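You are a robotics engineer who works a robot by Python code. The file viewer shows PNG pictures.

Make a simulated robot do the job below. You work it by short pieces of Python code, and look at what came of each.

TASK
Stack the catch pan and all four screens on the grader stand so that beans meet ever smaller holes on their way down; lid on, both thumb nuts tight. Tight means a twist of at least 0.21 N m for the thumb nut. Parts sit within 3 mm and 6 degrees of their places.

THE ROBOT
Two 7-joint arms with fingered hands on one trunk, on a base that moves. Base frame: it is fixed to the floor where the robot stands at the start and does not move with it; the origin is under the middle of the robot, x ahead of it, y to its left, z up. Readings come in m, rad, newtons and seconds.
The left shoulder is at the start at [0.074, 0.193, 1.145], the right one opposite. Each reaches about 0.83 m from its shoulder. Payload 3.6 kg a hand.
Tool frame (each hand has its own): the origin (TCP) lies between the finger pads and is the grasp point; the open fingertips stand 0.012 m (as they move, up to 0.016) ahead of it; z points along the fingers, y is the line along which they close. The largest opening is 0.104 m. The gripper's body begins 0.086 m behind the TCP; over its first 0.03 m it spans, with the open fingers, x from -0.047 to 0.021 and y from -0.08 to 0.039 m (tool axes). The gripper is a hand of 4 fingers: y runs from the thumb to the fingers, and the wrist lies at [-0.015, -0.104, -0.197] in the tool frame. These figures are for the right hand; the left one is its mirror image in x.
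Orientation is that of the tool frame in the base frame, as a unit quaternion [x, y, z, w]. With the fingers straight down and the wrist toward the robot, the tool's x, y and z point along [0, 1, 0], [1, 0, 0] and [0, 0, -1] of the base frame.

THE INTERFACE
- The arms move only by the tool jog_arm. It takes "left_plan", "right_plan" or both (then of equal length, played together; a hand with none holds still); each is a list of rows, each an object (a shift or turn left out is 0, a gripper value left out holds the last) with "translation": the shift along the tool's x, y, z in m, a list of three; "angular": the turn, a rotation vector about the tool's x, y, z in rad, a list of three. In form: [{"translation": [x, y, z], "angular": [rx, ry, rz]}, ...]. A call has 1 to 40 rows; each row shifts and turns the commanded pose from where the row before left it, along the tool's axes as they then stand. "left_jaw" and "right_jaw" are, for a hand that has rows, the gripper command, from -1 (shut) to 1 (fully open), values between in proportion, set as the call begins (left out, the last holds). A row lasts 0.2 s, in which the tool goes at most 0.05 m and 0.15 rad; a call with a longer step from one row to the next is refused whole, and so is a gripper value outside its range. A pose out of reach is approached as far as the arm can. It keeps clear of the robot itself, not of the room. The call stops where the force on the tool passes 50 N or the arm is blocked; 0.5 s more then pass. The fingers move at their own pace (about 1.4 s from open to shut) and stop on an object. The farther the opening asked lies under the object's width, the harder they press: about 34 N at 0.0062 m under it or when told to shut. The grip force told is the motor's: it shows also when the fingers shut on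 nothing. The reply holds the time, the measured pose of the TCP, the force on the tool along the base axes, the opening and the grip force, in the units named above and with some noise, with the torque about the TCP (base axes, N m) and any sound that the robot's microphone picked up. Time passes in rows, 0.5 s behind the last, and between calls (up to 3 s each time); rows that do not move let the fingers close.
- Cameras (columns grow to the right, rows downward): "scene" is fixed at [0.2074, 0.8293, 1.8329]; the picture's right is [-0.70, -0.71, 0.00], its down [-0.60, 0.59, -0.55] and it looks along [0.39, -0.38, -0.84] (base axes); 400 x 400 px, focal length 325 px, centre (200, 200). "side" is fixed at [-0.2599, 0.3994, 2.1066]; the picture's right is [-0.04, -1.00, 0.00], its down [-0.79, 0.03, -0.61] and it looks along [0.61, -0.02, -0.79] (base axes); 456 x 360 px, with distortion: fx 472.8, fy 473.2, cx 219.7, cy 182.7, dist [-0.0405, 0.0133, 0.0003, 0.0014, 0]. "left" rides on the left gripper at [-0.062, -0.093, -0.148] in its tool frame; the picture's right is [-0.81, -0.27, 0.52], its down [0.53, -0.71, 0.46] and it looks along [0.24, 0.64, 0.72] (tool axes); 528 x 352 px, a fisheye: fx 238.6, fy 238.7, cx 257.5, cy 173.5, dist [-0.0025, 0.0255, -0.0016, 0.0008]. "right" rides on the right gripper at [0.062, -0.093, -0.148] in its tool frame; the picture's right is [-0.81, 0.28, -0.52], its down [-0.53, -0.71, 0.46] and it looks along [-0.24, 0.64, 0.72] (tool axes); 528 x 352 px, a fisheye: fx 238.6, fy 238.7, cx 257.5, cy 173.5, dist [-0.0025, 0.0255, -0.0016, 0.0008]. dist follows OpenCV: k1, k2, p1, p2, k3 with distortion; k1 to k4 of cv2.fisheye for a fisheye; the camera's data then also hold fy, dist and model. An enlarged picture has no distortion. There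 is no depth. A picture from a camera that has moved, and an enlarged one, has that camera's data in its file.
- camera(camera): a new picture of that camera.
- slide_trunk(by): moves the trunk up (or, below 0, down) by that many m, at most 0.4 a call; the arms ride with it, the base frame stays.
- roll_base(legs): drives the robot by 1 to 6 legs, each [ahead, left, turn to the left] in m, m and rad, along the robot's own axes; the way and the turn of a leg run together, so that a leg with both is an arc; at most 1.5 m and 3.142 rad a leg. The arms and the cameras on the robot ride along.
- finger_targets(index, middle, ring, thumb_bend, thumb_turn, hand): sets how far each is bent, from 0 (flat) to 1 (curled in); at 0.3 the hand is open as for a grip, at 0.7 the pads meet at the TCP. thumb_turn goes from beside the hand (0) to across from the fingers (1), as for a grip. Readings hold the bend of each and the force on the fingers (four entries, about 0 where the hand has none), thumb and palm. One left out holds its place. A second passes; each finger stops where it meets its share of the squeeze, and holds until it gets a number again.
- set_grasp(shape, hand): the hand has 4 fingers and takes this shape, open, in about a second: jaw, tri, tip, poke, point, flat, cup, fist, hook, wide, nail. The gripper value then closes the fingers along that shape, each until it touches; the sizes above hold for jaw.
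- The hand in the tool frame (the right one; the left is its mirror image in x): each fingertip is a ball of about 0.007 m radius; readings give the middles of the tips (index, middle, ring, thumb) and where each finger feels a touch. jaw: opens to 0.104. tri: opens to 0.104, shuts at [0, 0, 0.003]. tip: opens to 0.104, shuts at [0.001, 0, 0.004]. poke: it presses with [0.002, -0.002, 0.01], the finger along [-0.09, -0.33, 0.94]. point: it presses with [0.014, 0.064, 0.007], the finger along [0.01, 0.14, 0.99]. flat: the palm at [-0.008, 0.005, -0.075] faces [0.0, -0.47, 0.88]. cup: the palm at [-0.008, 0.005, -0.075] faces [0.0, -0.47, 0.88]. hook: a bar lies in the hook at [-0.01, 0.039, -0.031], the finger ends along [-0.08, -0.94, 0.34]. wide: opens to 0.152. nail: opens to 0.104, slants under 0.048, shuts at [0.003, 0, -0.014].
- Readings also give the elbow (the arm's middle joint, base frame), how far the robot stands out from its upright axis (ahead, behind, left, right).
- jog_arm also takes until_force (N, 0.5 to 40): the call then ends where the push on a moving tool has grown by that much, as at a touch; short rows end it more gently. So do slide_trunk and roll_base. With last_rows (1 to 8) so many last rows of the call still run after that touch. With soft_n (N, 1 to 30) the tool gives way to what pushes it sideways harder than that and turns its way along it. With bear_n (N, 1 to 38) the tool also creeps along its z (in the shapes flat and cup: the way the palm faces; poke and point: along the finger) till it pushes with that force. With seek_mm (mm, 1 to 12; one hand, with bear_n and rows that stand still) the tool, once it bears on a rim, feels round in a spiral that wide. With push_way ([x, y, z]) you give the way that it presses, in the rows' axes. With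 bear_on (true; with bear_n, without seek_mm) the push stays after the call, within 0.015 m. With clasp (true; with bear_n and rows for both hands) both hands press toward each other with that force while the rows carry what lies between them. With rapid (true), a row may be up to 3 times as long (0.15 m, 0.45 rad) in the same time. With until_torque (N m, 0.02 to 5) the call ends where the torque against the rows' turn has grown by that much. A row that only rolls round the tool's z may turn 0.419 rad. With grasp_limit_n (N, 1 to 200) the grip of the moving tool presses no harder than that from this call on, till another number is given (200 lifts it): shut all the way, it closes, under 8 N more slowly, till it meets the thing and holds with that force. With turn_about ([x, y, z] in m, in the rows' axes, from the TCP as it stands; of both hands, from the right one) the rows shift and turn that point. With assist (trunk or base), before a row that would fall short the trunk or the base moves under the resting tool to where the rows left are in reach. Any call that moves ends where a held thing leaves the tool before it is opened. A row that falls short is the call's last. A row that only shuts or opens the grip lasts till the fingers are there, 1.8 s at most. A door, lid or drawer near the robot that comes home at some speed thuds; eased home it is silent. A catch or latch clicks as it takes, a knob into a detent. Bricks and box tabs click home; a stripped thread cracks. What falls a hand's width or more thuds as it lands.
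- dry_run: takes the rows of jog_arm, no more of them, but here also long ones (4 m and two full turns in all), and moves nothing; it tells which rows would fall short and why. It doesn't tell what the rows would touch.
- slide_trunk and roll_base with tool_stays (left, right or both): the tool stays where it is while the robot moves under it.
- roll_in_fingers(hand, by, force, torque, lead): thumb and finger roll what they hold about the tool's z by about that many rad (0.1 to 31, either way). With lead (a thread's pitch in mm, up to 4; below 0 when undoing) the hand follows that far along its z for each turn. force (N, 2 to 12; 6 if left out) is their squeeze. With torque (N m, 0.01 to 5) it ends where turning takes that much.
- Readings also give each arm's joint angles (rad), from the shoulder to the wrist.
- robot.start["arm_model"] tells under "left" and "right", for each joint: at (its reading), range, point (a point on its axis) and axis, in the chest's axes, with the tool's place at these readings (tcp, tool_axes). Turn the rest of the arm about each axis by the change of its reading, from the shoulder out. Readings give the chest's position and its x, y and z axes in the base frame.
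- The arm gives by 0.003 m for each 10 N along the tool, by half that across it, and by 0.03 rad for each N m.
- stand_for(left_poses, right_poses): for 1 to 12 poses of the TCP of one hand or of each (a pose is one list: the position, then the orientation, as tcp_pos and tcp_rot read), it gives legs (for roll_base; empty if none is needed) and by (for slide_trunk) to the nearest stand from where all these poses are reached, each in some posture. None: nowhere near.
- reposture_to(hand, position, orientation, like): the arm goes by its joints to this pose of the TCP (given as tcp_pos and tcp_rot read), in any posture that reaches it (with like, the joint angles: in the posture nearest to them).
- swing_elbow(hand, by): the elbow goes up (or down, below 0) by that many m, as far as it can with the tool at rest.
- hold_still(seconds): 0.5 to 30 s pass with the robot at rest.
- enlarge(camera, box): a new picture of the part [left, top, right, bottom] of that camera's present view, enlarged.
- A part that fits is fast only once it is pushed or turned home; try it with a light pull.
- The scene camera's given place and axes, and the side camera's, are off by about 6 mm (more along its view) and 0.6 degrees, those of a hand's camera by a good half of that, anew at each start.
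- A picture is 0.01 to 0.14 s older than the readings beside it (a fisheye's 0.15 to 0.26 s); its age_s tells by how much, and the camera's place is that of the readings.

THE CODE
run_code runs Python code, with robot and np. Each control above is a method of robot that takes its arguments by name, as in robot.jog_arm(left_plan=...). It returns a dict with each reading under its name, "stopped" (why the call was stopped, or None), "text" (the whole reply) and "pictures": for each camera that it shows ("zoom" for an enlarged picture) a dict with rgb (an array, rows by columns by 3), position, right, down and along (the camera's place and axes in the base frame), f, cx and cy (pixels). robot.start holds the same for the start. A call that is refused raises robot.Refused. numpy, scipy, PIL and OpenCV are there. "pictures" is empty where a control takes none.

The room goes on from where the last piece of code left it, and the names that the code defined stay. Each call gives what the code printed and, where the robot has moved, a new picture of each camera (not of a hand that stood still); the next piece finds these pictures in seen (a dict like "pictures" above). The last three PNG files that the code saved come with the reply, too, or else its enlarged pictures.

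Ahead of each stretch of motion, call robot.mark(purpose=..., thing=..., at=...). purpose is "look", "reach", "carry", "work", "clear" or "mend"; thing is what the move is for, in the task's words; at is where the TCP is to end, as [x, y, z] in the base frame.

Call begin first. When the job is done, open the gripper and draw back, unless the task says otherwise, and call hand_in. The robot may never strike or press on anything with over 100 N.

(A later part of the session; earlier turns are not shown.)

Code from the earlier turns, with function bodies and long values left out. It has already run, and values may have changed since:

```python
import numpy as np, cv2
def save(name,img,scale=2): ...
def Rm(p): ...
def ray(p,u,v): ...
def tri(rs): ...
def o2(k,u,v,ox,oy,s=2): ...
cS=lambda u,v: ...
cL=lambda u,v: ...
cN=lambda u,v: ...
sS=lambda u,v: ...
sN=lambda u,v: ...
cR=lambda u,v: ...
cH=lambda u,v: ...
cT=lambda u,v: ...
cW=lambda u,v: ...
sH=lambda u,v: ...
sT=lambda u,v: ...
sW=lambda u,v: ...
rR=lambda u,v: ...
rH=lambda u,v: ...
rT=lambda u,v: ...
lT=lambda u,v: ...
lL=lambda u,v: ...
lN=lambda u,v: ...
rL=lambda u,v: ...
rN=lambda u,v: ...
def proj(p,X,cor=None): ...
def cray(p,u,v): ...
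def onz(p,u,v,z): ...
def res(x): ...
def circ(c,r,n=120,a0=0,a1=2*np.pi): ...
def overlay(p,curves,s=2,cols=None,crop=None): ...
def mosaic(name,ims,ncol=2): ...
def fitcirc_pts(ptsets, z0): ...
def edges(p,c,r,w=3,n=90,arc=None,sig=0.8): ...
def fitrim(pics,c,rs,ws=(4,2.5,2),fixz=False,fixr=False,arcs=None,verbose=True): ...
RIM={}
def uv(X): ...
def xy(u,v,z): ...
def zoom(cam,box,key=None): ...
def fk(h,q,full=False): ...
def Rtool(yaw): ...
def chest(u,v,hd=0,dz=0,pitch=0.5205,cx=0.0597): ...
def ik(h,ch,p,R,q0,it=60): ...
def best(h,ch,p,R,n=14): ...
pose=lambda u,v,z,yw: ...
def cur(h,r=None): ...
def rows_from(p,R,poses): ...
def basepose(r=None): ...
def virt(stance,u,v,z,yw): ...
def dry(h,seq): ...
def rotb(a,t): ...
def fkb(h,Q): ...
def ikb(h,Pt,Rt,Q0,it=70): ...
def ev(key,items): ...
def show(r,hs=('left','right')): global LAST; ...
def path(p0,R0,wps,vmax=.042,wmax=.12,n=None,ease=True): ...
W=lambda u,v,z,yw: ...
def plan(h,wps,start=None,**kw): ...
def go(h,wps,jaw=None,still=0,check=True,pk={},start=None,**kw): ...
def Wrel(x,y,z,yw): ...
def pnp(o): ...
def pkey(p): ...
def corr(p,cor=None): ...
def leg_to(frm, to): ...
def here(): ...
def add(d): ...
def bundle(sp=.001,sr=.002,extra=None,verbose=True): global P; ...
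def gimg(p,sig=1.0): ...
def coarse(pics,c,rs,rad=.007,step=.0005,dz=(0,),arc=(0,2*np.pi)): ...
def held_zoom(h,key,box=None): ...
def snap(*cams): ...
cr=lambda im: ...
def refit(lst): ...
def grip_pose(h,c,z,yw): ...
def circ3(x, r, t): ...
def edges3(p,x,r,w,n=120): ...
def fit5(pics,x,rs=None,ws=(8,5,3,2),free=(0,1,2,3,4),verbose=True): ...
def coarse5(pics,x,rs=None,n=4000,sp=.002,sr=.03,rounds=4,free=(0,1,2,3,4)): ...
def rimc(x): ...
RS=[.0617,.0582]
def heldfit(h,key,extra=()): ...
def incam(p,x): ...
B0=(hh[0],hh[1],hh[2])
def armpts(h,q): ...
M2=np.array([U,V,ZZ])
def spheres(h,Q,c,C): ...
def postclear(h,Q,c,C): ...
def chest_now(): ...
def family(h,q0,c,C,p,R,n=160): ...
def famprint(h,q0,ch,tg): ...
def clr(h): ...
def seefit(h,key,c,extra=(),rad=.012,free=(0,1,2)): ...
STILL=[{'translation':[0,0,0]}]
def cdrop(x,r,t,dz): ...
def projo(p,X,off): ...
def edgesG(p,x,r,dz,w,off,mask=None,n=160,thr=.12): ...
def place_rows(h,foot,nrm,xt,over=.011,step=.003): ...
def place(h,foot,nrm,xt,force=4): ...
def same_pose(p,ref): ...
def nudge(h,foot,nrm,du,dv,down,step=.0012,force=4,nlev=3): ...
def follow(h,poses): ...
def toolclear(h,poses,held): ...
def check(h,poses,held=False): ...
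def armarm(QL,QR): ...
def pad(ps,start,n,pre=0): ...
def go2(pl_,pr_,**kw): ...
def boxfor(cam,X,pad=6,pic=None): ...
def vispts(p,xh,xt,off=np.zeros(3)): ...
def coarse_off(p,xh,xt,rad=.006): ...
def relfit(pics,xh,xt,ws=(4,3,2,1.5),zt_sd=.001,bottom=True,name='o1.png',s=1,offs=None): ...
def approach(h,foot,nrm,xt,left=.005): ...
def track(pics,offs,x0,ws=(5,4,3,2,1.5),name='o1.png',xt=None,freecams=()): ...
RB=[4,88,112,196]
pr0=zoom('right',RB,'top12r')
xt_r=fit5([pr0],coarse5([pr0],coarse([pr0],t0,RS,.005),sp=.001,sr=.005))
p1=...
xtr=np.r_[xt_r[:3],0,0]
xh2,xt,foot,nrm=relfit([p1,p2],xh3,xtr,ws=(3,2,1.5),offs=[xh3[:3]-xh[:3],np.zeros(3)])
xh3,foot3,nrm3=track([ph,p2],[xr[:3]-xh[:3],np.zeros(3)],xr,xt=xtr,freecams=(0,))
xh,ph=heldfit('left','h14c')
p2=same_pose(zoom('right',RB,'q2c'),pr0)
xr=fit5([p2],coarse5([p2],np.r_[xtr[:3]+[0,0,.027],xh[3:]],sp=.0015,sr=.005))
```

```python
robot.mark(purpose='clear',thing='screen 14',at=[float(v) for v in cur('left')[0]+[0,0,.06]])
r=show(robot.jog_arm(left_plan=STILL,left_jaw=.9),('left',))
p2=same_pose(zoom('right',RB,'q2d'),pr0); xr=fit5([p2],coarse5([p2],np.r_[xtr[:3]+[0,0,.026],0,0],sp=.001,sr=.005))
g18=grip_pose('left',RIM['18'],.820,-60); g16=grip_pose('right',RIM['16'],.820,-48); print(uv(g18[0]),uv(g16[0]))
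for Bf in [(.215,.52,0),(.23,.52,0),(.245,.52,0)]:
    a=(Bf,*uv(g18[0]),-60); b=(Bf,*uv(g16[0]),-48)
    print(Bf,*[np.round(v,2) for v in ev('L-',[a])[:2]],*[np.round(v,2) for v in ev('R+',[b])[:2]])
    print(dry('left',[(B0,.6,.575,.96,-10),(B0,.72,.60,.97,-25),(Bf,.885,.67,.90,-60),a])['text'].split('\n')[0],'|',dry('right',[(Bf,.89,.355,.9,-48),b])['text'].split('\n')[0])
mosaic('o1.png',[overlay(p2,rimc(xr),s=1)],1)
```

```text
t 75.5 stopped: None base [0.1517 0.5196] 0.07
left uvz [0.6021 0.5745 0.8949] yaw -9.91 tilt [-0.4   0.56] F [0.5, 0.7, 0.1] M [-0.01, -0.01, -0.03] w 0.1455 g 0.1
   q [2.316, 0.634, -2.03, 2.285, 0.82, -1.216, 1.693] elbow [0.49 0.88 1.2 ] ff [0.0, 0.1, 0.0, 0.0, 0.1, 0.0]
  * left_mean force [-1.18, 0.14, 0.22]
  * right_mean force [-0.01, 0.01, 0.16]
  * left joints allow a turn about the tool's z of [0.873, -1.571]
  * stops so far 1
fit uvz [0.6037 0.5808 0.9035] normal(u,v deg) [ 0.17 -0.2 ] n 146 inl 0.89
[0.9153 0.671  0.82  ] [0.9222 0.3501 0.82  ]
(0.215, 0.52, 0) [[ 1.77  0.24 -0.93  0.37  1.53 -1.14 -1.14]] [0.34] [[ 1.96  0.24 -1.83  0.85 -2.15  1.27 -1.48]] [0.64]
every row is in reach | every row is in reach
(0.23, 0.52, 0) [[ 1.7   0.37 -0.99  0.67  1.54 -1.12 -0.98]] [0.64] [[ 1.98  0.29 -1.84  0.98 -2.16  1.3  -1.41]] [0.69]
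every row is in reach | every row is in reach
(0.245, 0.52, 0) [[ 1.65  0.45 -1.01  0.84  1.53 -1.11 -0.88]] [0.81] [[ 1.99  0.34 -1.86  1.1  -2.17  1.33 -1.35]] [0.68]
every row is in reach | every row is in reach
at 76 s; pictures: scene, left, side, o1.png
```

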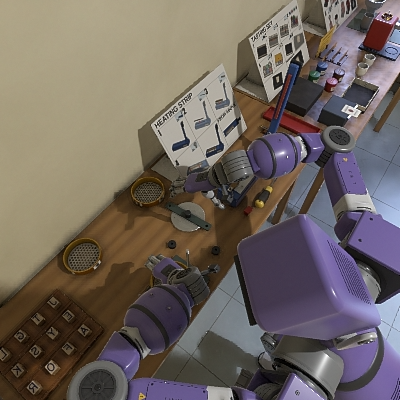

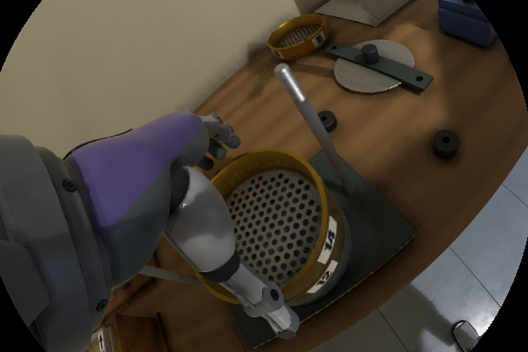

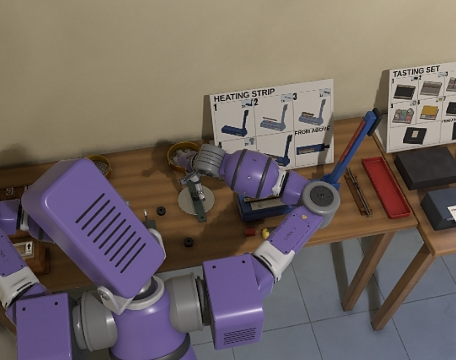

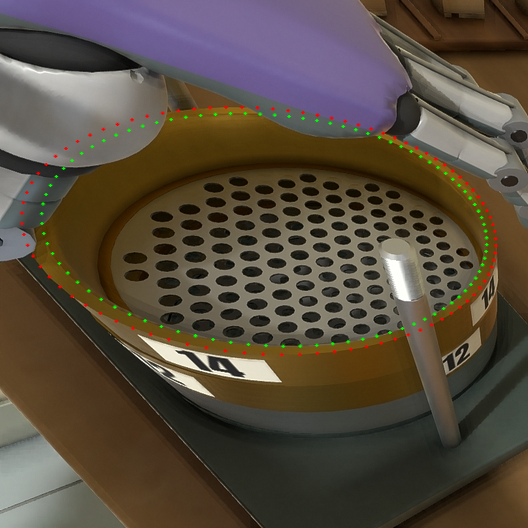

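```python
T,R=cur('left')
PL=path(T,R,[(T+[0,0,.045],Rtool(-10)),W(.69,.59,.965,-22),W(.77,.645,.95,-46),W(.808,.671,.92,-60)])
PR=path(*cur('right'),[W(.75,.36,.96,-15),W(.812,.352,.92,-48)])
n=max(len(PL),len(PR)); PL=pad(PL,cur('left'),n); PR=pad(PR,cur('right'),n)
QL,c1=check('left',PL); QR,c2=check('right',PR); aa=armarm(QL,QR); print('arm-arm',np.round(aa*1000))
if min(c1,c2)>.02 and aa.min()>.04:
    robot.mark(purpose='reach',thing='screens 16 and 18',at=[float(v) for v in g16[0]])
    r=go2(PL,PR)
    if r and not r['stopped']:
        r=show(robot.roll_base(legs=[leg_to(here(),(.232,.52,0))])); print(clr('left'),clr('right'))
```

```text
left arm-post [ 39  54  63  76  83  94 108 111 115 121 125 125] 
   hand-post [ 58  68  57  34  30  47  74 104 135 157 167 167]
right arm-post [160 160 151 141 136 135 138 146 146 144 144 145] 
   hand-post [151 143 135 129 126 125 128 134 142 153 162 167]
arm-arm [118. 106.  95.  92. 103. 123. 145. 155. 163. 168. 168. 166.]
t 78.4 stopped: None base [0.1517 0.5196] 0.07
left uvz [0.8087 0.671  0.9195] yaw -59.84 tilt [0.23 0.04] F [0.4, -0.7, 0.1] M [0.01, -0.01, -0.01] w 0.1456 g 0.1
   q [2.065, 0.613, -1.662, 1.065, 2.028, -0.956, -0.747] elbow [0.5  0.87 1.14] ff [0.0, 0.1, 0.0, 0.1, 0.0, 0.0]
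right uvz [0.8112 0.3516 0.9197] yaw -48.02 tilt [0.22 0.06] F [0.4, 0.1, 0.0] M [0.02, 0.0, 0.03] w 0.145 g 0.1
   q [1.991, 0.436, -1.534, 1.292, -2.292, 1.623, -1.457] elbow [0.52 0.22 1.13] ff [0.0, 0.1, 0.1, 0.0, 0.0, 0.0]
  * left joints allow a turn about the tool's z of [0.524, -2.618]
  * right joints allow a turn about the tool's z of [0.873, -1.222]
  * stops so far 1
t 79.8 stopped: None base [0.234  0.5186] -0.16
left uvz [0.8892 0.6702 0.9193] yaw -59.84 tilt [0.11 0.02] F [-1.2, 0.1, 0.1] M [0.0, 0.02, 0.01] w 0.1456 g 0.2
   q [2.065, 0.613, -1.663, 1.065, 2.028, -0.956, -0.745] elbow [0.58 0.87 1.14] ff [0.1, 0.0, 0.0, 0.0, 0.0, 0.0]
right uvz [0.8919 0.3524 0.9184] yaw -47.92 tilt [0.08 0.14] F [-0.9, -0.5, 0.6] M [0.02, 0.0, -0.04] w 0.145 g 0.1
   q [1.991, 0.435, -1.534, 1.292, -2.292, 1.623, -1.457] elbow [0.6  0.22 1.12] ff [0.0, 0.1, 0.0, 0.0, 0.0, 0.1]
  * stops so far 1
0.17610578835407972 0.18539576581818318
at 80 s; pictures: scene, right, left, side
```

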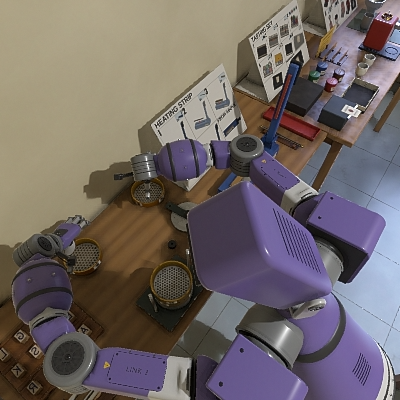

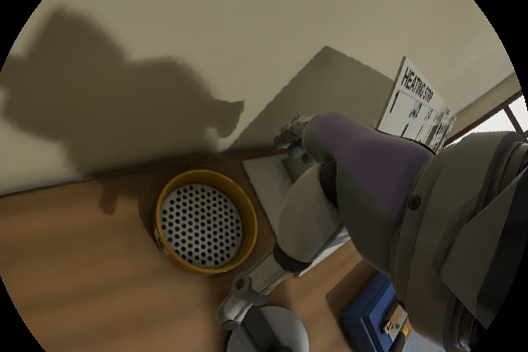

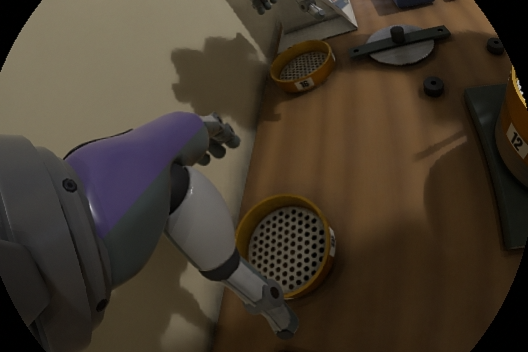

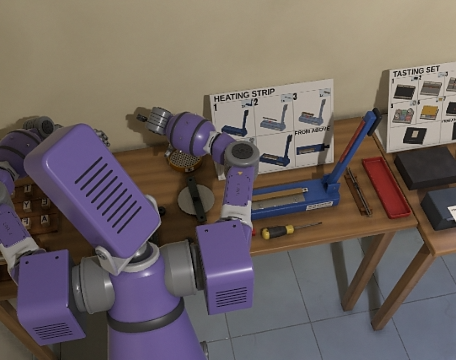

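```python
x18,pa=seefit('left','l18',RIM['18'][:3]); print(uv(RIM['18'][:3]))
x16,pb=seefit('right','r16b',RIM['16'][:3]); print(uv(RIM['16'][:3]))
snap('scene'); ps=zoom('scene',[138,250,205,317],'top14s'); xs14=fit5([ps],coarse5([ps],coarse([ps],xy(.6035,.5814,.902),RS,.004),sp=.001,sr=.005))
pw=zoom('right',[120,110,300,250],'rw')
wl=lambda u,z:np.array([xy(u,v,z) for v in np.linspace(.2,.5,40)])
mosaic('o1.png',[overlay(pa,rimc(x18),s=1),overlay(pb,rimc(x16),s=1),overlay(pw,[wl(1.0,.801),wl(1.01,.801),np.array([xy(u,.2445,.801) for u in np.linspace(.8,1,30)])],s=1)],3)
```

```text
fit uvz [0.9196 0.6717 0.8326] normal(u,v deg) [0. 0.] n 163 inl 0.87
[0.9196 0.6735 0.8306]
fit uvz [0.92   0.3456 0.8281] normal(u,v deg) [0. 0.] n 229 inl 0.97
[0.9185 0.3468 0.8303]
fit uvz [0.6036 0.5812 0.9035] normal(u,v deg) [ 0.14 -0.13] n 235 inl 0.97
at 80 s; pictures: o1.png
```

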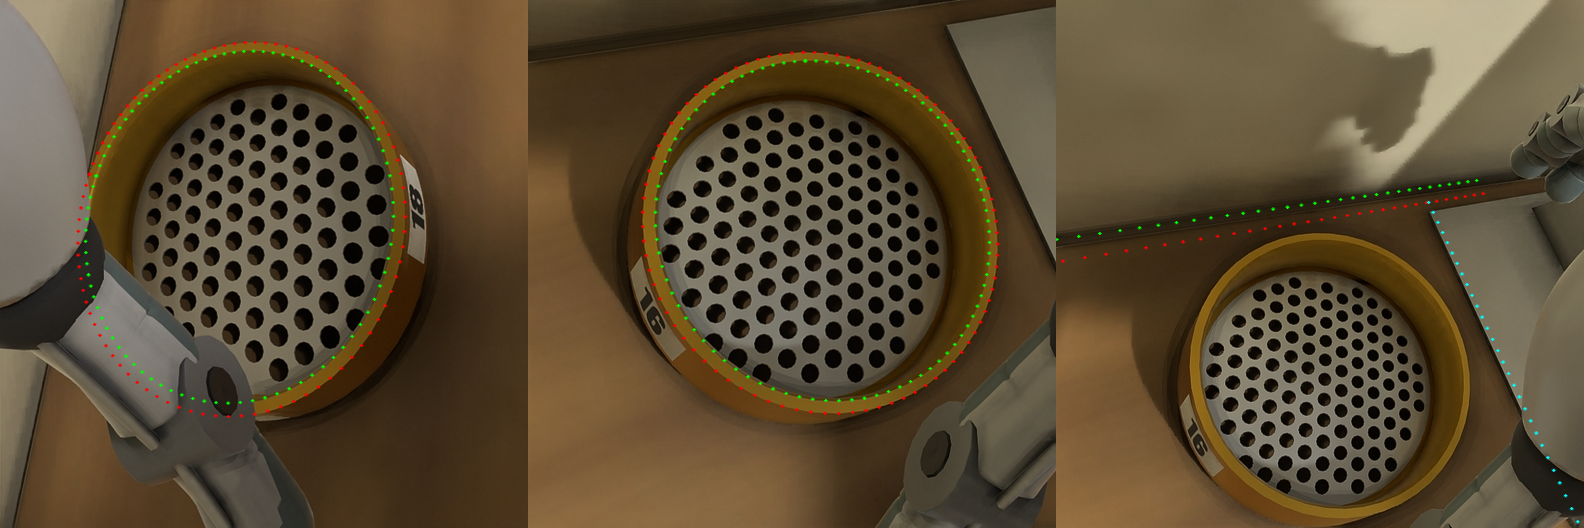

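```python
c18=(x18[:3]+RIM['18'][:3])/2; c16=(x16[:3]+RIM['16'][:3])/2
g18=grip_pose('left',c18,.820,-60); g16=grip_pose('right',c16,.819,-48)
up=lambda g,d:(g[0]+[0,0,d],g[1])
PL=path(*cur('left'),[up(g18,.06),up(g18,.03)],n=6); PR=path(*cur('right'),[up(g16,.06),up(g16,.03)],n=6)
r=go2(PL+[PL[-1]],PR+[PR[-1]])
y18,pa=seefit('left','l18b',c18); y16,pb=seefit('right','r16c',c16)
if np.linalg.norm((y18[:3]-c18)[:2])<.004 and np.linalg.norm((y16[:3]-c16)[:2])<.004:
    r=go2(path(*cur('left'),[g18],n=4),path(*cur('right'),[g16],n=4))
    if not r['stopped'] and max(np.linalg.norm(r[h+'_contact_force']) for h in('left','right'))<3:
        r=show(robot.jog_arm(left_plan=STILL,right_plan=STILL,left_jaw=-1,right_jaw=-1,grasp_limit_n=15))
mosaic('o1.png',[overlay(pa,rimc(y18),s=1),overlay(pb,rimc(y16),s=1)],2)
```

```text
t 81.5 stopped: None base [0.2344 0.5186] -0.16
left uvz [0.9155 0.6702 0.8501] yaw -59.84 tilt [0.23 0.04] F [0.4, -0.2, -0.3] M [0.02, 0.05, 0.04] w 0.1456 g 0.1
   q [1.923, 0.463, -1.587, 0.761, 2.047, -0.958, -0.946] elbow [0.6  0.82 1.1 ] ff [0.0, 0.0, 0.1, 0.0, 0.1, 0.1]
right uvz [0.9244 0.3482 0.848 ] yaw -47.92 tilt [0.08 0.14] F [-0.5, -0.9, -0.1] M [0.03, -0.03, -0.02] w 0.145 g 0.0
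   q [1.906, 0.328, -1.569, 1.023, -2.342, 1.438, -1.51] elbow [0.61 0.25 1.09] ff [0.0, 0.0, 0.0, 0.0, 0.0, 0.0]
  * left joints allow a turn about the tool's z of [0.175, -0.524]
  * right joints allow a turn about the tool's z of [0.524, -1.222]
  * stops so far 1
fit uvz [0.9183 0.6708 0.8322] normal(u,v deg) [0. 0.] n 154 inl 0.9
fit uvz [0.9169 0.3458 0.8314] normal(u,v deg) [0. 0.] n 152 inl 0.92
t 82.9 stopped: None base [0.2344 0.5186] -0.16
left uvz [0.9155 0.6705 0.8209] yaw -60.20 tilt [0.11 0.02] F [0.2, -1.1, -0.1] M [0.01, 0.02, -0.03] w 0.1456 g 0.0
   q [1.866, 0.419, -1.553, 0.67, 2.053, -0.955, -1.025] elbow [0.6  0.81 1.08] ff [0.0, 0.0, 0.0, 0.1, 0.0, 0.0]
right uvz [0.9225 0.3497 0.8216] yaw -48.02 tilt [0.08 0.14] F [0.5, -0.4, 0.1] M [0.0, -0.01, -0.04] w 0.145 g 0.2
   q [1.862, 0.307, -1.587, 0.983, -2.363, 1.393, -1.489] elbow [0.61 0.26 1.08] ff [0.1, 0.0, 0.0, 0.0, 0.0, 0.0]
  * left joints allow a turn about the tool's z of [0.0, -0.349]
  * right joints allow a turn about the tool's z of [0.349, -1.222]
  * stops so far 1
t 84.8 stopped: None base [0.2344 0.5187] -0.16
left uvz [0.9152 0.6711 0.8213] yaw -60.31 tilt [-0.04  0.23] F [-0.6, 0.9, 3.3] M [0.08, 0.13, -0.15] w 0.1165 g 15.3
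   q [1.866, 0.415, -1.553, 0.663, 2.053, -0.96, -1.028] elbow [0.6  0.81 1.08] ff [10.2, 4.6, 3.0, 0.0, 18.5, 0.1]
right uvz [0.9213 0.351  0.8217] yaw -47.81 tilt [0.11 0.03] F [-0.6, 0.5, 2.1] M [0.06, 0.02, -0.01] w 0.1154 g 15.4
   q [1.864, 0.309, -1.585, 0.988, -2.363, 1.393, -1.489] elbow [0.6  0.26 1.08] ff [10.7, 5.1, 3.2, 0.1, 19.3, 0.1]
  * left_mean force [0.12, 0.21, 0.95]
  * left_touch [[-0.0064, 0.06, -0.0098], [0.0113, 0.0601, 0.0012], [0.0258, 0.0548, 0.0003], [-0.0006, -0.0607, -0.0105]]
  * right_mean force [-0.09, -0.07, 1.01]
  * right_touch [[0.0051, 0.0579, -0.0097], [-0.0103, 0.0598, 0.0005], [-0.0253, 0.0574, -0.0022], [0.0006, -0.0608, -0.0103]]
  * left joints allow a turn about the tool's z of [0.0, -0.349]
  * right joints allow a turn about the tool's z of [0.349, -1.222]
  * stops so far 1
at 85 s; pictures: scene, right, left, side, o1.png
```

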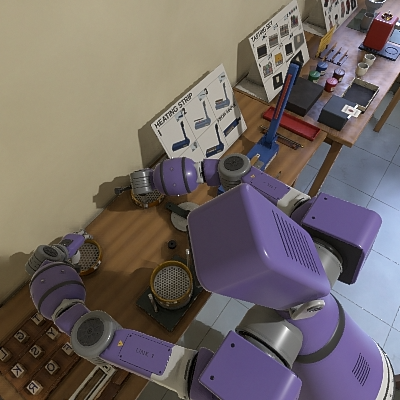

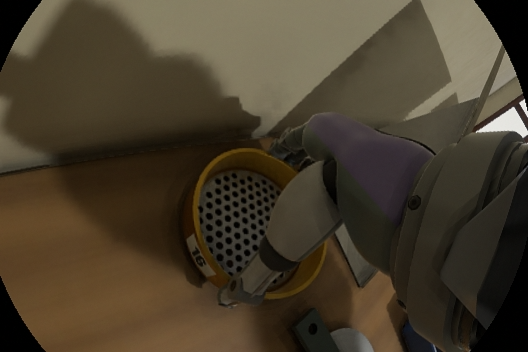

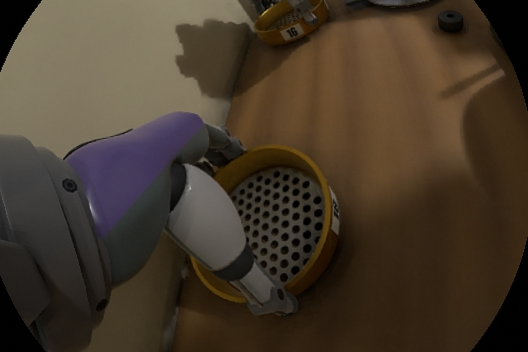

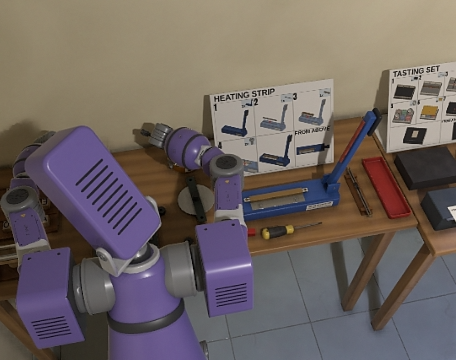

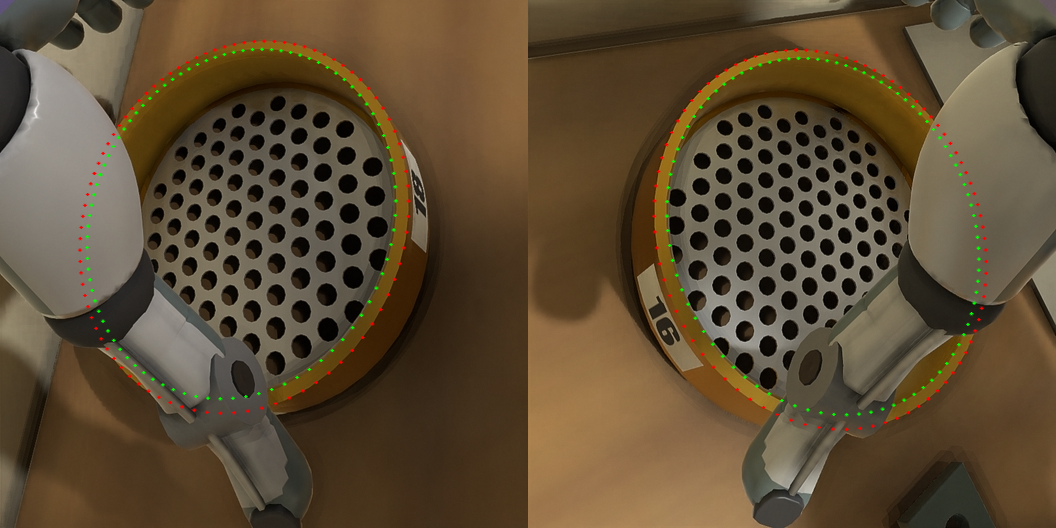

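```python
def toolsph(h,poses,held):
    sg=1 if h=='right' else -1
    pts=[(x*sg,y,z,.009) for x in (.006,-.011,-.028) for y,z in ((.08,-.005),(.075,-.03),(.055,-.06),(.035,-.086))]+[(0,y,z,.013) for y,z in ((-.078,-.005),(-.068,-.03),(-.055,-.06))]+[(0,-.04,-.085,.022)]
    if held: pts+=[(-.005*sg+.058*np.cos(a),.058*np.sin(a),z,.004) for a in np.linspace(0,6.28,36) for z in (-.007,.017)]
    pts=np.array(pts); return np.array([(p+pts[:,:3]@R.T)@M2.T for p,R in poses]),pts[:,3]
def both(PL,PR,hl=False,hr=False):
    QL,c1=check('left',PL,hl); QR,c2=check('right',PR,hr); S=[]
    for h,Q,Pp,hd in (('left',QL,PL,hl),('right',QR,PR,hr)):
        a,ra=spheres(h,Q,*chest_now()); b,rb=toolsph(h,Pp,hd); S.append((np.concatenate([a,b],1),np.r_[ra,rb]))
    d=(np.linalg.norm(S[0][0][:,:,None]-S[1][0][:,None],axis=-1)-S[0][1][:,None]-S[1][1][None]).min((1,2)); print('arm-arm',np.round(d*1000).astype(int)); return min(c1,c2),d.min()
robot.mark(purpose='carry',thing='screens 16 and 18',at=[float(v) for v in xy(.602,.587,.92)])
TL,RL=cur('left'); TR,RR=cur('right')
PL=path(TL,RL,[(TL+[-.003,0,.045],Rtool(-60)),W(.85,.72,.96,-60)],n=9); PR=path(TR,RR,[(TR+[-.003,.002,.045],Rtool(-47)),W(.82,.45,.97,-15)],n=9)
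c1,c2=both(PL,PR,True,True)
r=go2(PL,PR)
if r and not r['stopped'] and min(r['left_grasp_force'],r['right_grasp_force'])>10:
    r=show(robot.roll_base(legs=[leg_to(here(),(.15,.525,0))])); print(clr('left'),clr('right'))
    s16=grip_pose('right',xy(.6025,.581,0),.946,15)
    PR=path(*cur('right'),[W(.718,.555,.967,3),W(.655,.586,.96,12),s16],vmax=.035); PR+=[PR[-1]]*2
    print(both([cur('left')]*len(PR),PR,True,True))
```

```text
left arm-post [113 126 142 161 175 190 195 198 199] 
   hand-post [252 251 249 242 232 221 208 198 194]
right arm-post [155 164 175 181 183 180 170 161 156] 
   hand-post [266 264 252 229 203 179 155 138 130]
arm-arm [151 154 156 157 157 151 147 144 143]
t 87.1 stopped: None base [0.2344 0.5186] -0.16
left uvz [0.8486 0.7187 0.9564] yaw -59.84 tilt [-0.18 -0.27] F [-0.7, 0.8, -2.4] M [-0.03, -0.01, 0.03] w 0.1145 g 15.2
   q [2.154, 0.831, -1.639, 1.299, 2.018, -1.031, -0.691] elbow [0.54 0.92 1.16] ff [10.3, 5.4, 2.9, 0.0, 17.9, 0.0]
right uvz [0.8221 0.4507 0.9694] yaw -15.26 tilt [-0.07 -0.32] F [-0.4, 0.1, -2.2] M [0.04, 0.0, -0.02] w 0.1146 g 15.1
   q [2.094, 0.501, -1.503, 1.74, -2.206, 1.592, -1.667] elbow [0.6  0.2  1.14] ff [11.5, 5.4, 2.3, 0.0, 18.6, 0.0]
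  * left_touch [[-0.0068, 0.0598, -0.0092], [0.0106, 0.0591, 0.0011], [0.0262, 0.0552, 0.0003], [-0.0004, -0.0617, -0.009]]
  * right_touch [[0.0053, 0.0576, -0.0087], [-0.0096, 0.0604, 0.0014], [-0.0261, 0.057, -0.0006], [-0.0013, -0.0625, -0.0086]]
  * left joints allow a turn about the tool's z of [0.873, -3.142]
  * right joints allow a turn about the tool's z of [1.745, -1.047]
  * stops so far 1
t 88.5 stopped: None base [0.1497 0.5254] 0.35
left uvz [0.7643 0.7276 0.9586] yaw -59.69 tilt [-0.3  -0.29] F [-0.1, 0.9, -2.2] M [0.04, -0.05, -0.04] w 0.115 g 15.2
   q [2.154, 0.827, -1.637, 1.293, 2.019, -1.035, -0.695] elbow [0.46 0.93 1.16] ff [10.1, 5.3, 4.5, 0.1, 19.5, 0.0]
right uvz [0.7365 0.4594 0.9684] yaw -15.18 tilt [-0.07 -0.32] F [0.1, 0.0, -1.3] M [-0.01, 0.03, 0.01] w 0.1158 g 14.7
   q [2.093, 0.499, -1.503, 1.738, -2.206, 1.592, -1.663] elbow [0.51 0.21 1.15] ff [12.8, 6.0, 3.0, 0.1, 21.1, 0.0]
  * left_touch [[-0.0059, 0.0609, -0.0082], [0.0104, 0.0593, 0.001], [0.0262, 0.0553, -0.0006], [-0.0009, -0.0612, -0.009]]
  * right_touch [[0.0056, 0.0583, -0.0091], [-0.0103, 0.0599, 0.0018], [-0.026, 0.0574, -0.0008], [0.0, -0.0621, -0.0094]]
  * stops so far 1
0.1593021897320606 0.09797846321835185
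left arm-post [160 160 160 160 160 160 160 160 160 160 160] 
   hand-post [114 114 114 114 114 114 114 114 114 114 114]
right arm-post [96 94 91 88 82 73 63 56 54 54 54] 
   hand-post [45 43 44 45 44 34 20 15 13 13 13]
arm-arm [130 107  80  63  54  57  60  72  79  79  79]
(np.float64(0.012846593307753642), np.float64(0.05441306823606173))
at 88 s; pictures: scene, right, left, side
```

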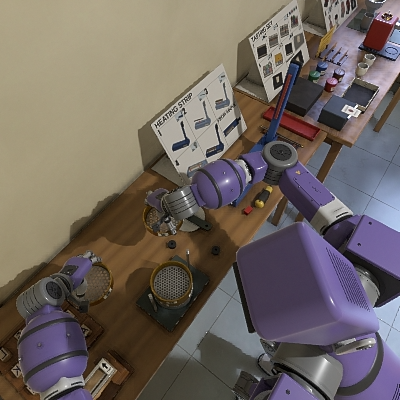

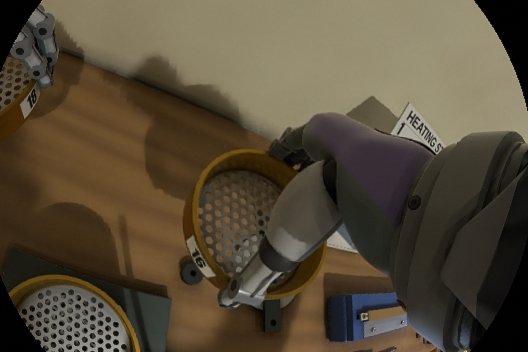

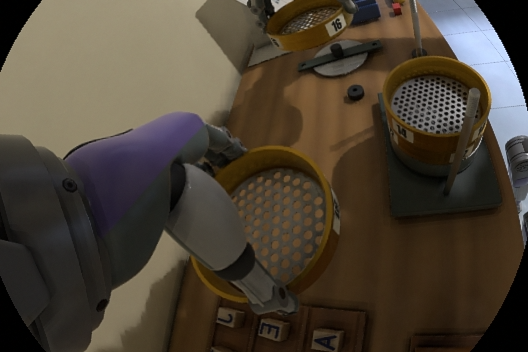

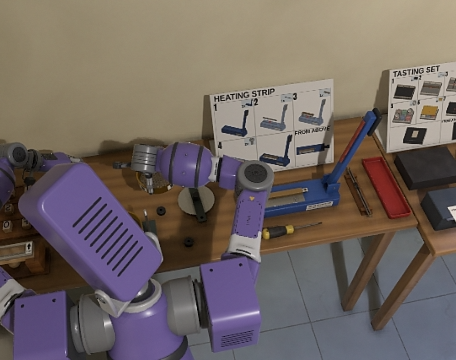

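```python
snap('left','scene'); SB=[138,250,205,317]; LB=[372,25,505,158]
ps0=zoom('scene',SB,'t14s'); pl0=zoom('left',LB,'t14l'); print(pl0['f'])
xts=fit5([ps0],np.r_[xs14[:2],.9035,0,0],free=(0,1)); xtl=fit5([pl0],coarse5([pl0],coarse([pl0],xts[:3],RS,.006,dz=(-.002,0,.002)),sp=.001,free=(0,1,2)),free=(0,1,2))
robot.mark(purpose='carry',thing='screen 16',at=[float(v) for v in s16[0]-[0,0,.026]])
rows=rows_from(*cur('right'),PR); t=robot.dry_run(right_plan=rows)['text']; print(t[:40])
if t.startswith('every'):
    r=show(robot.jog_arm(right_plan=rows),('right',))
    xh,ph=heldfit('right','h16')
    q2=same_pose(zoom('left',LB,'q2'),pl0); q3=zoom('scene',SB,'q3')
    o_l=xts[:3]-xtl[:3]; o_s=np.zeros(3)
    xs=fit5([q3],coarse5([q3],np.r_[coarse([q3],xh[:3],RS,.005),xh[3:]],sp=.0005,free=(0,1)),free=(0,1))
    xh3,foot3,nrm3=track([ph,q2,q3],[xs[:3]-xh[:3],o_l,o_s],xs,xt=xts,freecams=(0,))
```

```text
254.6
fit uvz [0.6036 0.5812 0.9035] normal(u,v deg) [0. 0.] n 217 inl 0.97
fit uvz [0.601  0.5789 0.905 ] normal(u,v deg) [0. 0.] n 212 inl 1.0
every row is in reach
right fingertips a
t 90.7 stopped: None base [0.1493 0.5254] 0.35
right uvz [0.6025 0.5857 0.9455] yaw 14.98 tilt [0.15 0.17] F [-0.9, -0.6, -1.5] M [0.02, -0.02, 0.01] w 0.1149 g 14.4
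   q [2.053, 0.349, -1.536, 2.096, -2.239, 1.548, -1.66] elbow [0.53 0.25 1.13] ff [12.3, 6.3, 2.9, 0.0, 20.4, 0.1]
  * left_mean force [-0.05, -0.05, -2.28]
  * left_touch [[-0.0069, 0.0598, -0.0088], [0.0105, 0.0585, 0.0014], [0.0253, 0.055, 0.0002], [-0.001, -0.0621, -0.0095]]
  * right_mean force [0.06, -0.36, -1.56]
  * right_touch [[0.0054, 0.0584, -0.0096], [-0.0102, 0.0603, 0.0012], [-0.026, 0.0575, -0.0011], [0.0003, -0.0615, -0.0091]]
  * right joints allow a turn about the tool's z of [5.411, -0.873]
  * stops so far 1
fit uvz [0.6036 0.5773 0.9533] normal(u,v deg) [-0.35  0.43] n 178 inl 0.94
in tool [-0.0084 -0.0011 -0.0078] tilt in tool [-0.6289  0.0351]
fit uvz [0.6029 0.5792 0.9533] normal(u,v deg) [-0.35  0.43] n 115 inl 0.78
rim [0.6033 0.5791 0.9535] normal [-0.42  0.63] [('r', 118, 0.98), ('r', 117, 0.9), ('r', 35, 0.97), ('l', 126, 0.69), ('l', 123, 0.8), ('l', 45, 0.82), ('s', 85, 0.8), ('s', 70, 0.67), ('s', 51, 0.86)]
target-foot (mm) [  0.1    2.45 -19.98]
at 91 s; pictures: scene, right, side, o1.png
```

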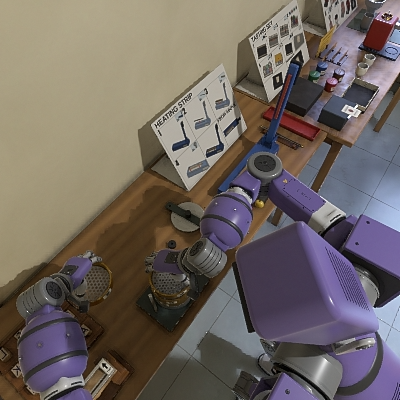

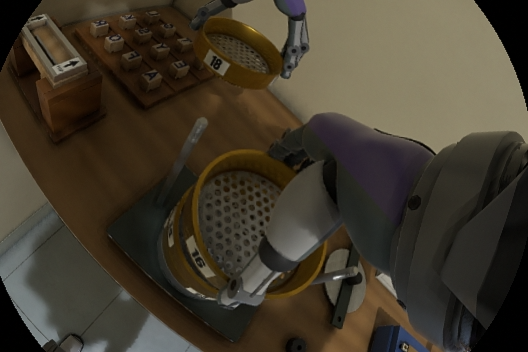

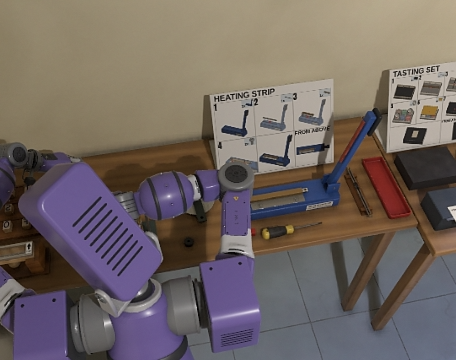

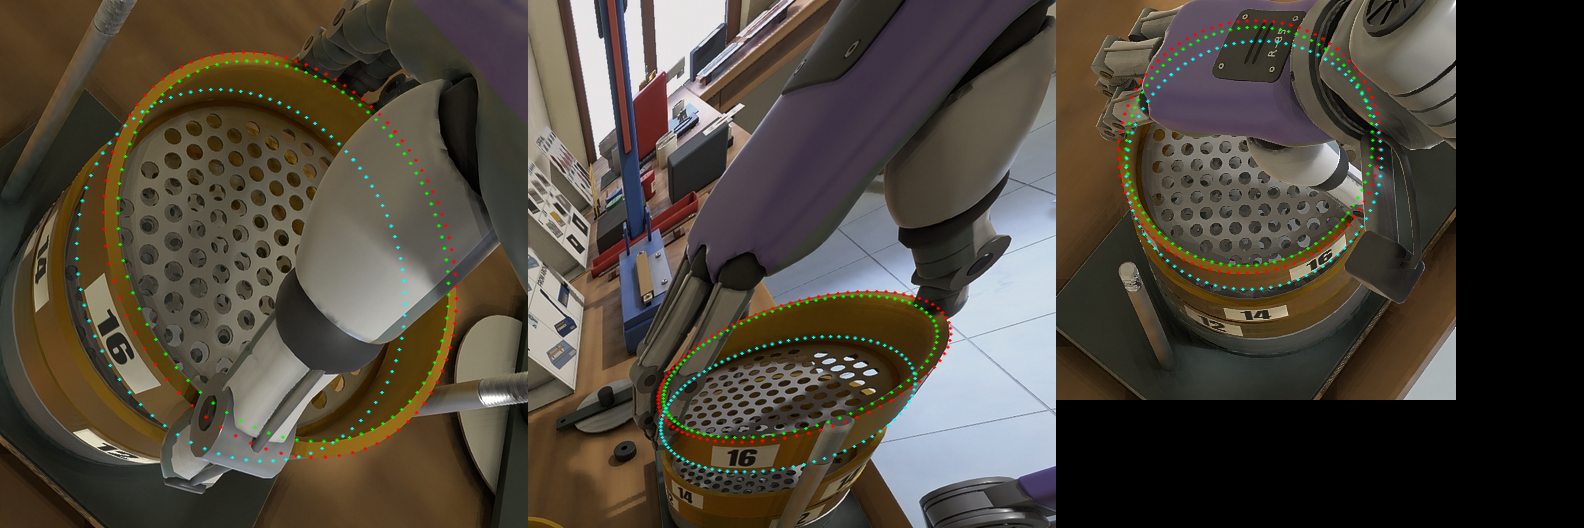

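```python
r=approach('right',foot3,nrm3,xts)
def meas_r(key,dz):
    xh,ph=heldfit('right',key); q2=same_pose(zoom('left',LB),pl0); q3=zoom('scene',SB)
    xs=fit5([q3],coarse5([q3],np.r_[coarse([q3],xts[:3]+[0,0,dz],RS,.003),xh[3:]],sp=.0005,free=(0,1)),free=(0,1))
    return track([ph,q2,q3],[xs[:3]-xh[:3],o_l,o_s],xs,xt=xts,freecams=(0,))
xh3,foot3,nrm3=meas_r('h16b',.035)
```

```text
t 92.0 stopped: None base [0.1493 0.5254] 0.35
right uvz [0.6021 0.5869 0.9301] yaw 15.14 tilt [-0.28  0.72] F [-0.3, -0.5, -3.6] M [0.05, 0.01, 0.0] w 0.1147 g 15.0
   q [2.025, 0.349, -1.559, 2.087, -2.272, 1.522, -1.653] elbow [0.53 0.25 1.12] ff [12.6, 6.1, 3.5, 0.0, 21.2, 0.0]
  * left_mean force [0.4, 0.11, -1.69]
  * left_touch [[-0.0059, 0.0612, -0.0101], [0.0123, 0.0587, 0.001], [0.0262, 0.0546, 0.0003], [0.0001, -0.0626, -0.0089]]
  * right_mean force [0.34, -0.41, -1.39]
  * right_touch [[0.0066, 0.0588, -0.0089], [-0.0094, 0.0582, 0.0025], [-0.0259, 0.0578, -0.0014], [0.0002, -0.0621, -0.0096]]
  * right joints allow a turn about the tool's z of [5.411, -0.873]
  * stops so far 1
fit uvz [0.6035 0.5782 0.9373] normal(u,v deg) [-0.05  0.37] n 171 inl 0.94
in tool [-0.0087 -0.0009 -0.0073] tilt in tool [-1.1314  0.04  ]
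fit uvz [0.6038 0.5806 0.9385] normal(u,v deg) [-0.05  0.37] n 112 inl 0.83
rim [0.6046 0.5804 0.9377] normal [-0.12  0.59] [('r', 118, 0.94), ('r', 117, 0.89), ('r', 35, 0.97), ('l', 105, 0.69), ('l', 118, 0.81), ('l', 42, 0.9), ('s', 85, 0.64), ('s', 72, 0.71), ('s', 49, 0.8)]
target-foot (mm) [-1.09  1.13 -4.24]
at 92 s; pictures: scene, right, side, o1.png
```

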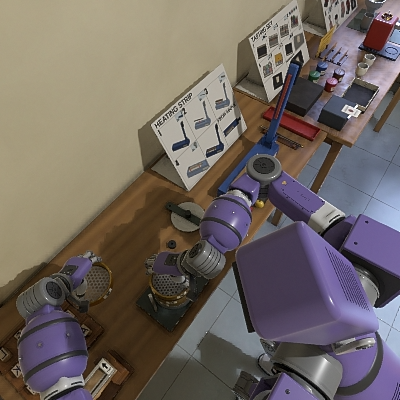

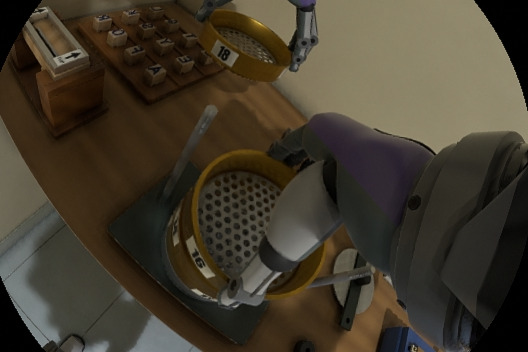

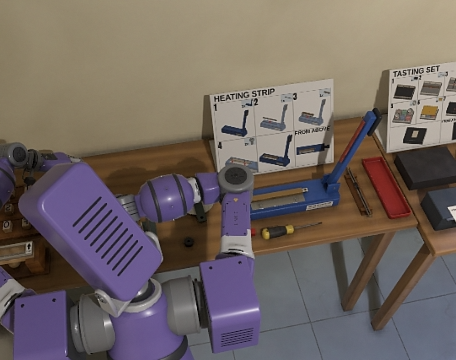

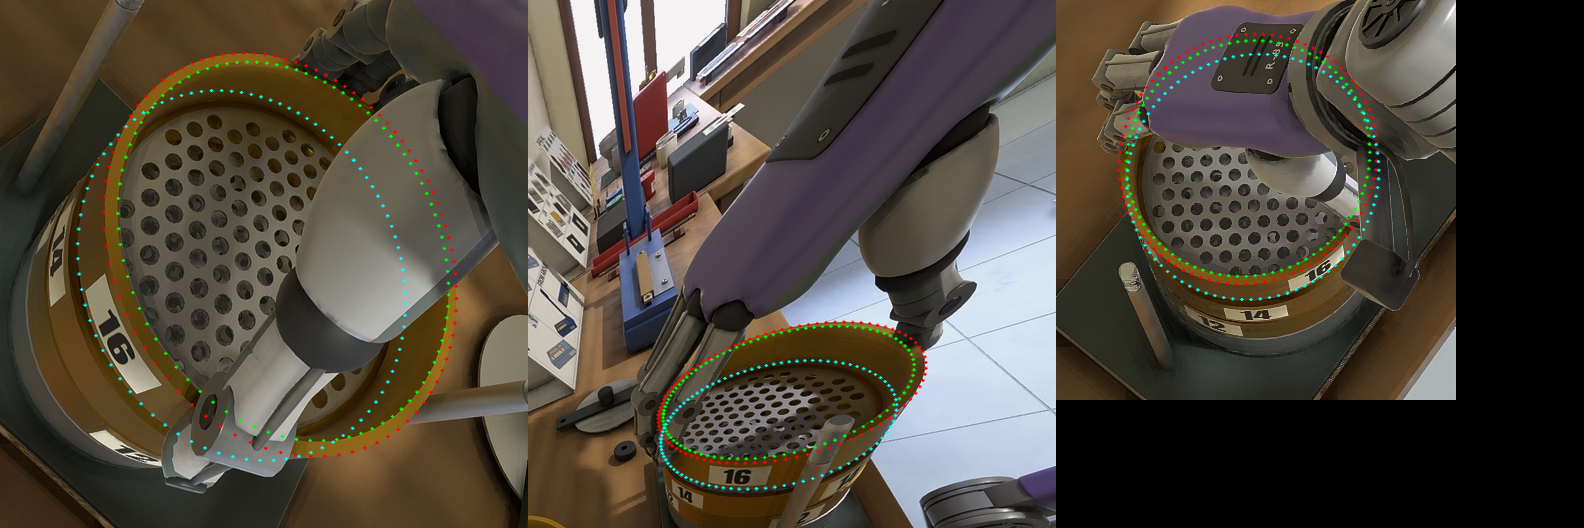

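```python
r=nudge('right',foot3,nrm3,-.0005,.0009,.016,step=.002,nlev=2)
xh4,foot4,nrm4=meas_r('h16c',.027)
```

```text
t 94.1 stopped: stopped in row 8 (right hand): the force on the tool changed by as much as was asked; the commanded pose now lies on the row's line, as far along as the tool got base [0.1493 0.5254] 0.35
right uvz [0.6017 0.5895 0.9211] yaw 15.14 tilt [-0.46  1.03] F [-0.5, -0.1, -1.6] M [0.03, -0.01, -0.01] w 0.1147 g 14.7
   q [2.005, 0.349, -1.571, 2.084, -2.295, 1.508, -1.644] elbow [0.52 0.25 1.12] ff [12.7, 6.2, 3.5, 0.0, 21.1, 0.1]
  * left_touch [[-0.0062, 0.0595, -0.0087], [0.0111, 0.0595, 0.0021], [0.0258, 0.0549, -0.0002], [-0.0017, -0.0622, -0.0091]]
  * right_touch [[0.0061, 0.0582, -0.0089], [-0.0095, 0.0587, 0.002], [-0.026, 0.0575, -0.0014], [-0.0001, -0.0625, -0.0086]]
  * right joints allow a turn about the tool's z of [5.411, -0.873]
  * stops so far 1
  * stopped in row 8 (right hand) the force on the tool changed by as much as was asked; the commanded pose now lies on the row's line, as far along as the tool got
down 9.000000000000007
fit uvz [0.6031 0.5794 0.9286] normal(u,v deg) [ 0.25 -0.05] n 169 inl 0.95
in tool [-0.0099 -0.0013 -0.0077] tilt in tool [-1.0039 -0.0545]
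fit uvz [0.6028 0.5823 0.9305] normal(u,v deg) [ 0.25 -0.05] n 116 inl 0.77
rim [0.6025 0.5824 0.9317] normal [ 0.18 -0.22] [('r', 116, 0.93), ('r', 115, 0.93), ('r', 21, 0.86), ('l', 73, 0.68), ('l', 72, 0.58), ('l', 28, 0.79), ('s', 93, 0.86), ('s', 71, 0.75), ('s', 33, 0.61)]
target-foot (mm) [ 1.19 -1.34  1.8 ]
at 94 s; pictures: scene, right, side, o1.png
```

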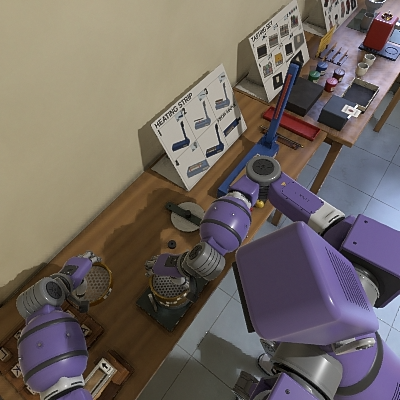

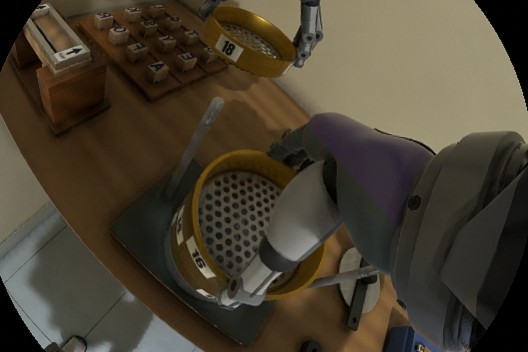

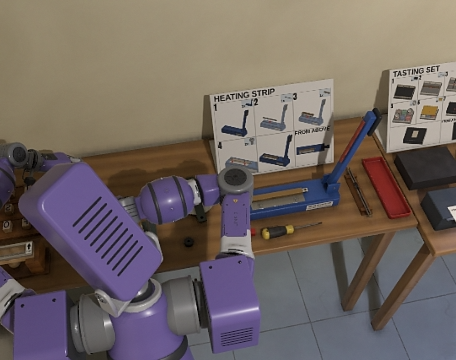

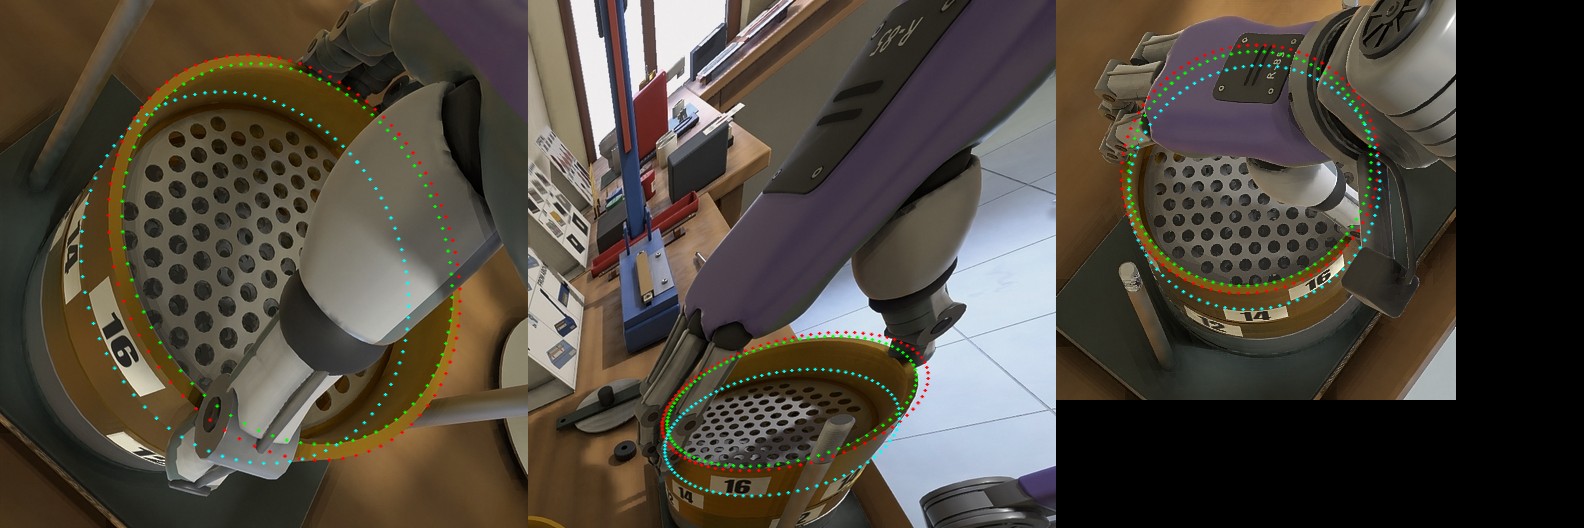

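```python
robot.mark(purpose='clear',thing='screen 16',at=[float(v) for v in xy(.67,.365,1.0)])
r=show(robot.jog_arm(right_plan=[{'translation':[0,0,.0008]}]+STILL,right_jaw=.9),('right',))
T,R=cur('right')
PR=path(T,R,[(T+[0,0,.045],Rtool(15)),W(.612,.54,1.005,16),W(.64,.44,1.01,18),W(.67,.365,1.0,20)]); PR+=[PR[-1]]*2
c1,c2=both([cur('left')]*len(PR),PR,True,False)
if r['right_gripper_width']>.14 and c1>.02:
    r=show(robot.jog_arm(right_plan=rows_from(T,R,PR)),('right',))
    snap('right','scene'); t0=xy(.603,.581,.9297)
    RB=boxfor('right',np.vstack([circ(t0,.064),circ(t0+[0,0,.052],.064)]),pad=3); print(RB)
    pr0=zoom('right',RB,'t16r'); ps0=zoom('scene',SB,'t16s'); print(pr0['f'])
    xt_r=fit5([pr0],coarse5([pr0],coarse([pr0],t0,RS,.005),sp=.001,sr=.005)); xt_s=fit5([ps0],coarse5([ps0],coarse([ps0],t0,RS,.005),sp=.001,sr=.005))
    mosaic('o1.png',[overlay(pr0,rimc(xt_r),s=1),overlay(ps0,rimc(xt_s),s=1)],2)
```

```text
t 95.7 stopped: None base [0.1493 0.5254] 0.35
right uvz [0.6022 0.5885 0.9212] yaw 15.14 tilt [-0.54  0.95] F [-0.2, 0.1, 0.0] M [0.0, 0.01, 0.01] w 0.1453 g 0.1
   q [2.004, 0.349, -1.573, 2.082, -2.297, 1.506, -1.646] elbow [0.52 0.25 1.12] ff [0.0, 0.0, 0.0, 0.0, 0.1, 0.1]
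  * left_touch [[-0.006, 0.0602, -0.0086], [0.011, 0.0589, 0.0027], [0.0257, 0.0548, 0.0002], [-0.0001, -0.0615, -0.009]]
  * right joints allow a turn about the tool's z of [5.411, -0.873]
  * stops so far 1
left arm-post [160 160 160 160 160 160 160 160 160 160 160 160] 
   hand-post [114 114 114 114 114 114 114 114 114 114 114 114]
right arm-post [ 47  66  82  86  88  99 116 137 154 162 162 162] 
   hand-post [ 64  73  70  56  51  64  87 116 138 149 149 149]
arm-arm [ 76  76  92 120 147 170 195 221 241 250 250 250]
t 98.2 stopped: None base [0.1493 0.5254] 0.35
right uvz [0.6699 0.365  0.9989] yaw 19.56 tilt [0.26 0.68] F [0.9, -0.3, -0.2] M [0.01, 0.01, 0.03] w 0.1453 g 0.1
   q [2.047, 1.023, -1.34, 2.073, -1.925, 1.25, -2.395] elbow [0.41 0.08 1.14] ff [0.1, 0.0, 0.1, 0.0, 0.1, 0.1]
  * left_mean force [-0.07, -0.24, -2.42]
  * left_touch [[-0.0059, 0.0601, -0.0087], [0.0112, 0.0594, 0.0015], [0.0261, 0.0546, 0.0001], [-0.0001, -0.0613, -0.0088]]
  * right_mean force [0.06, -0.03, 0.17]
  * right joints allow a turn about the tool's z of [5.76, -0.349]
  * stops so far 1
[np.float64(0.0), np.float64(38.120373374611376), np.float64(114.94536876876973), np.float64(172.15208536765795)]
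246.9
fit uvz [0.6061 0.5814 0.9294] normal(u,v deg) [ 0.13 -0.05] n 200 inl 1.0
fit uvz [0.6034 0.5821 0.9294] normal(u,v deg) [ 0.2  -0.26] n 224 inl 0.96
at 98 s; pictures: scene, right, side, o1.png
```

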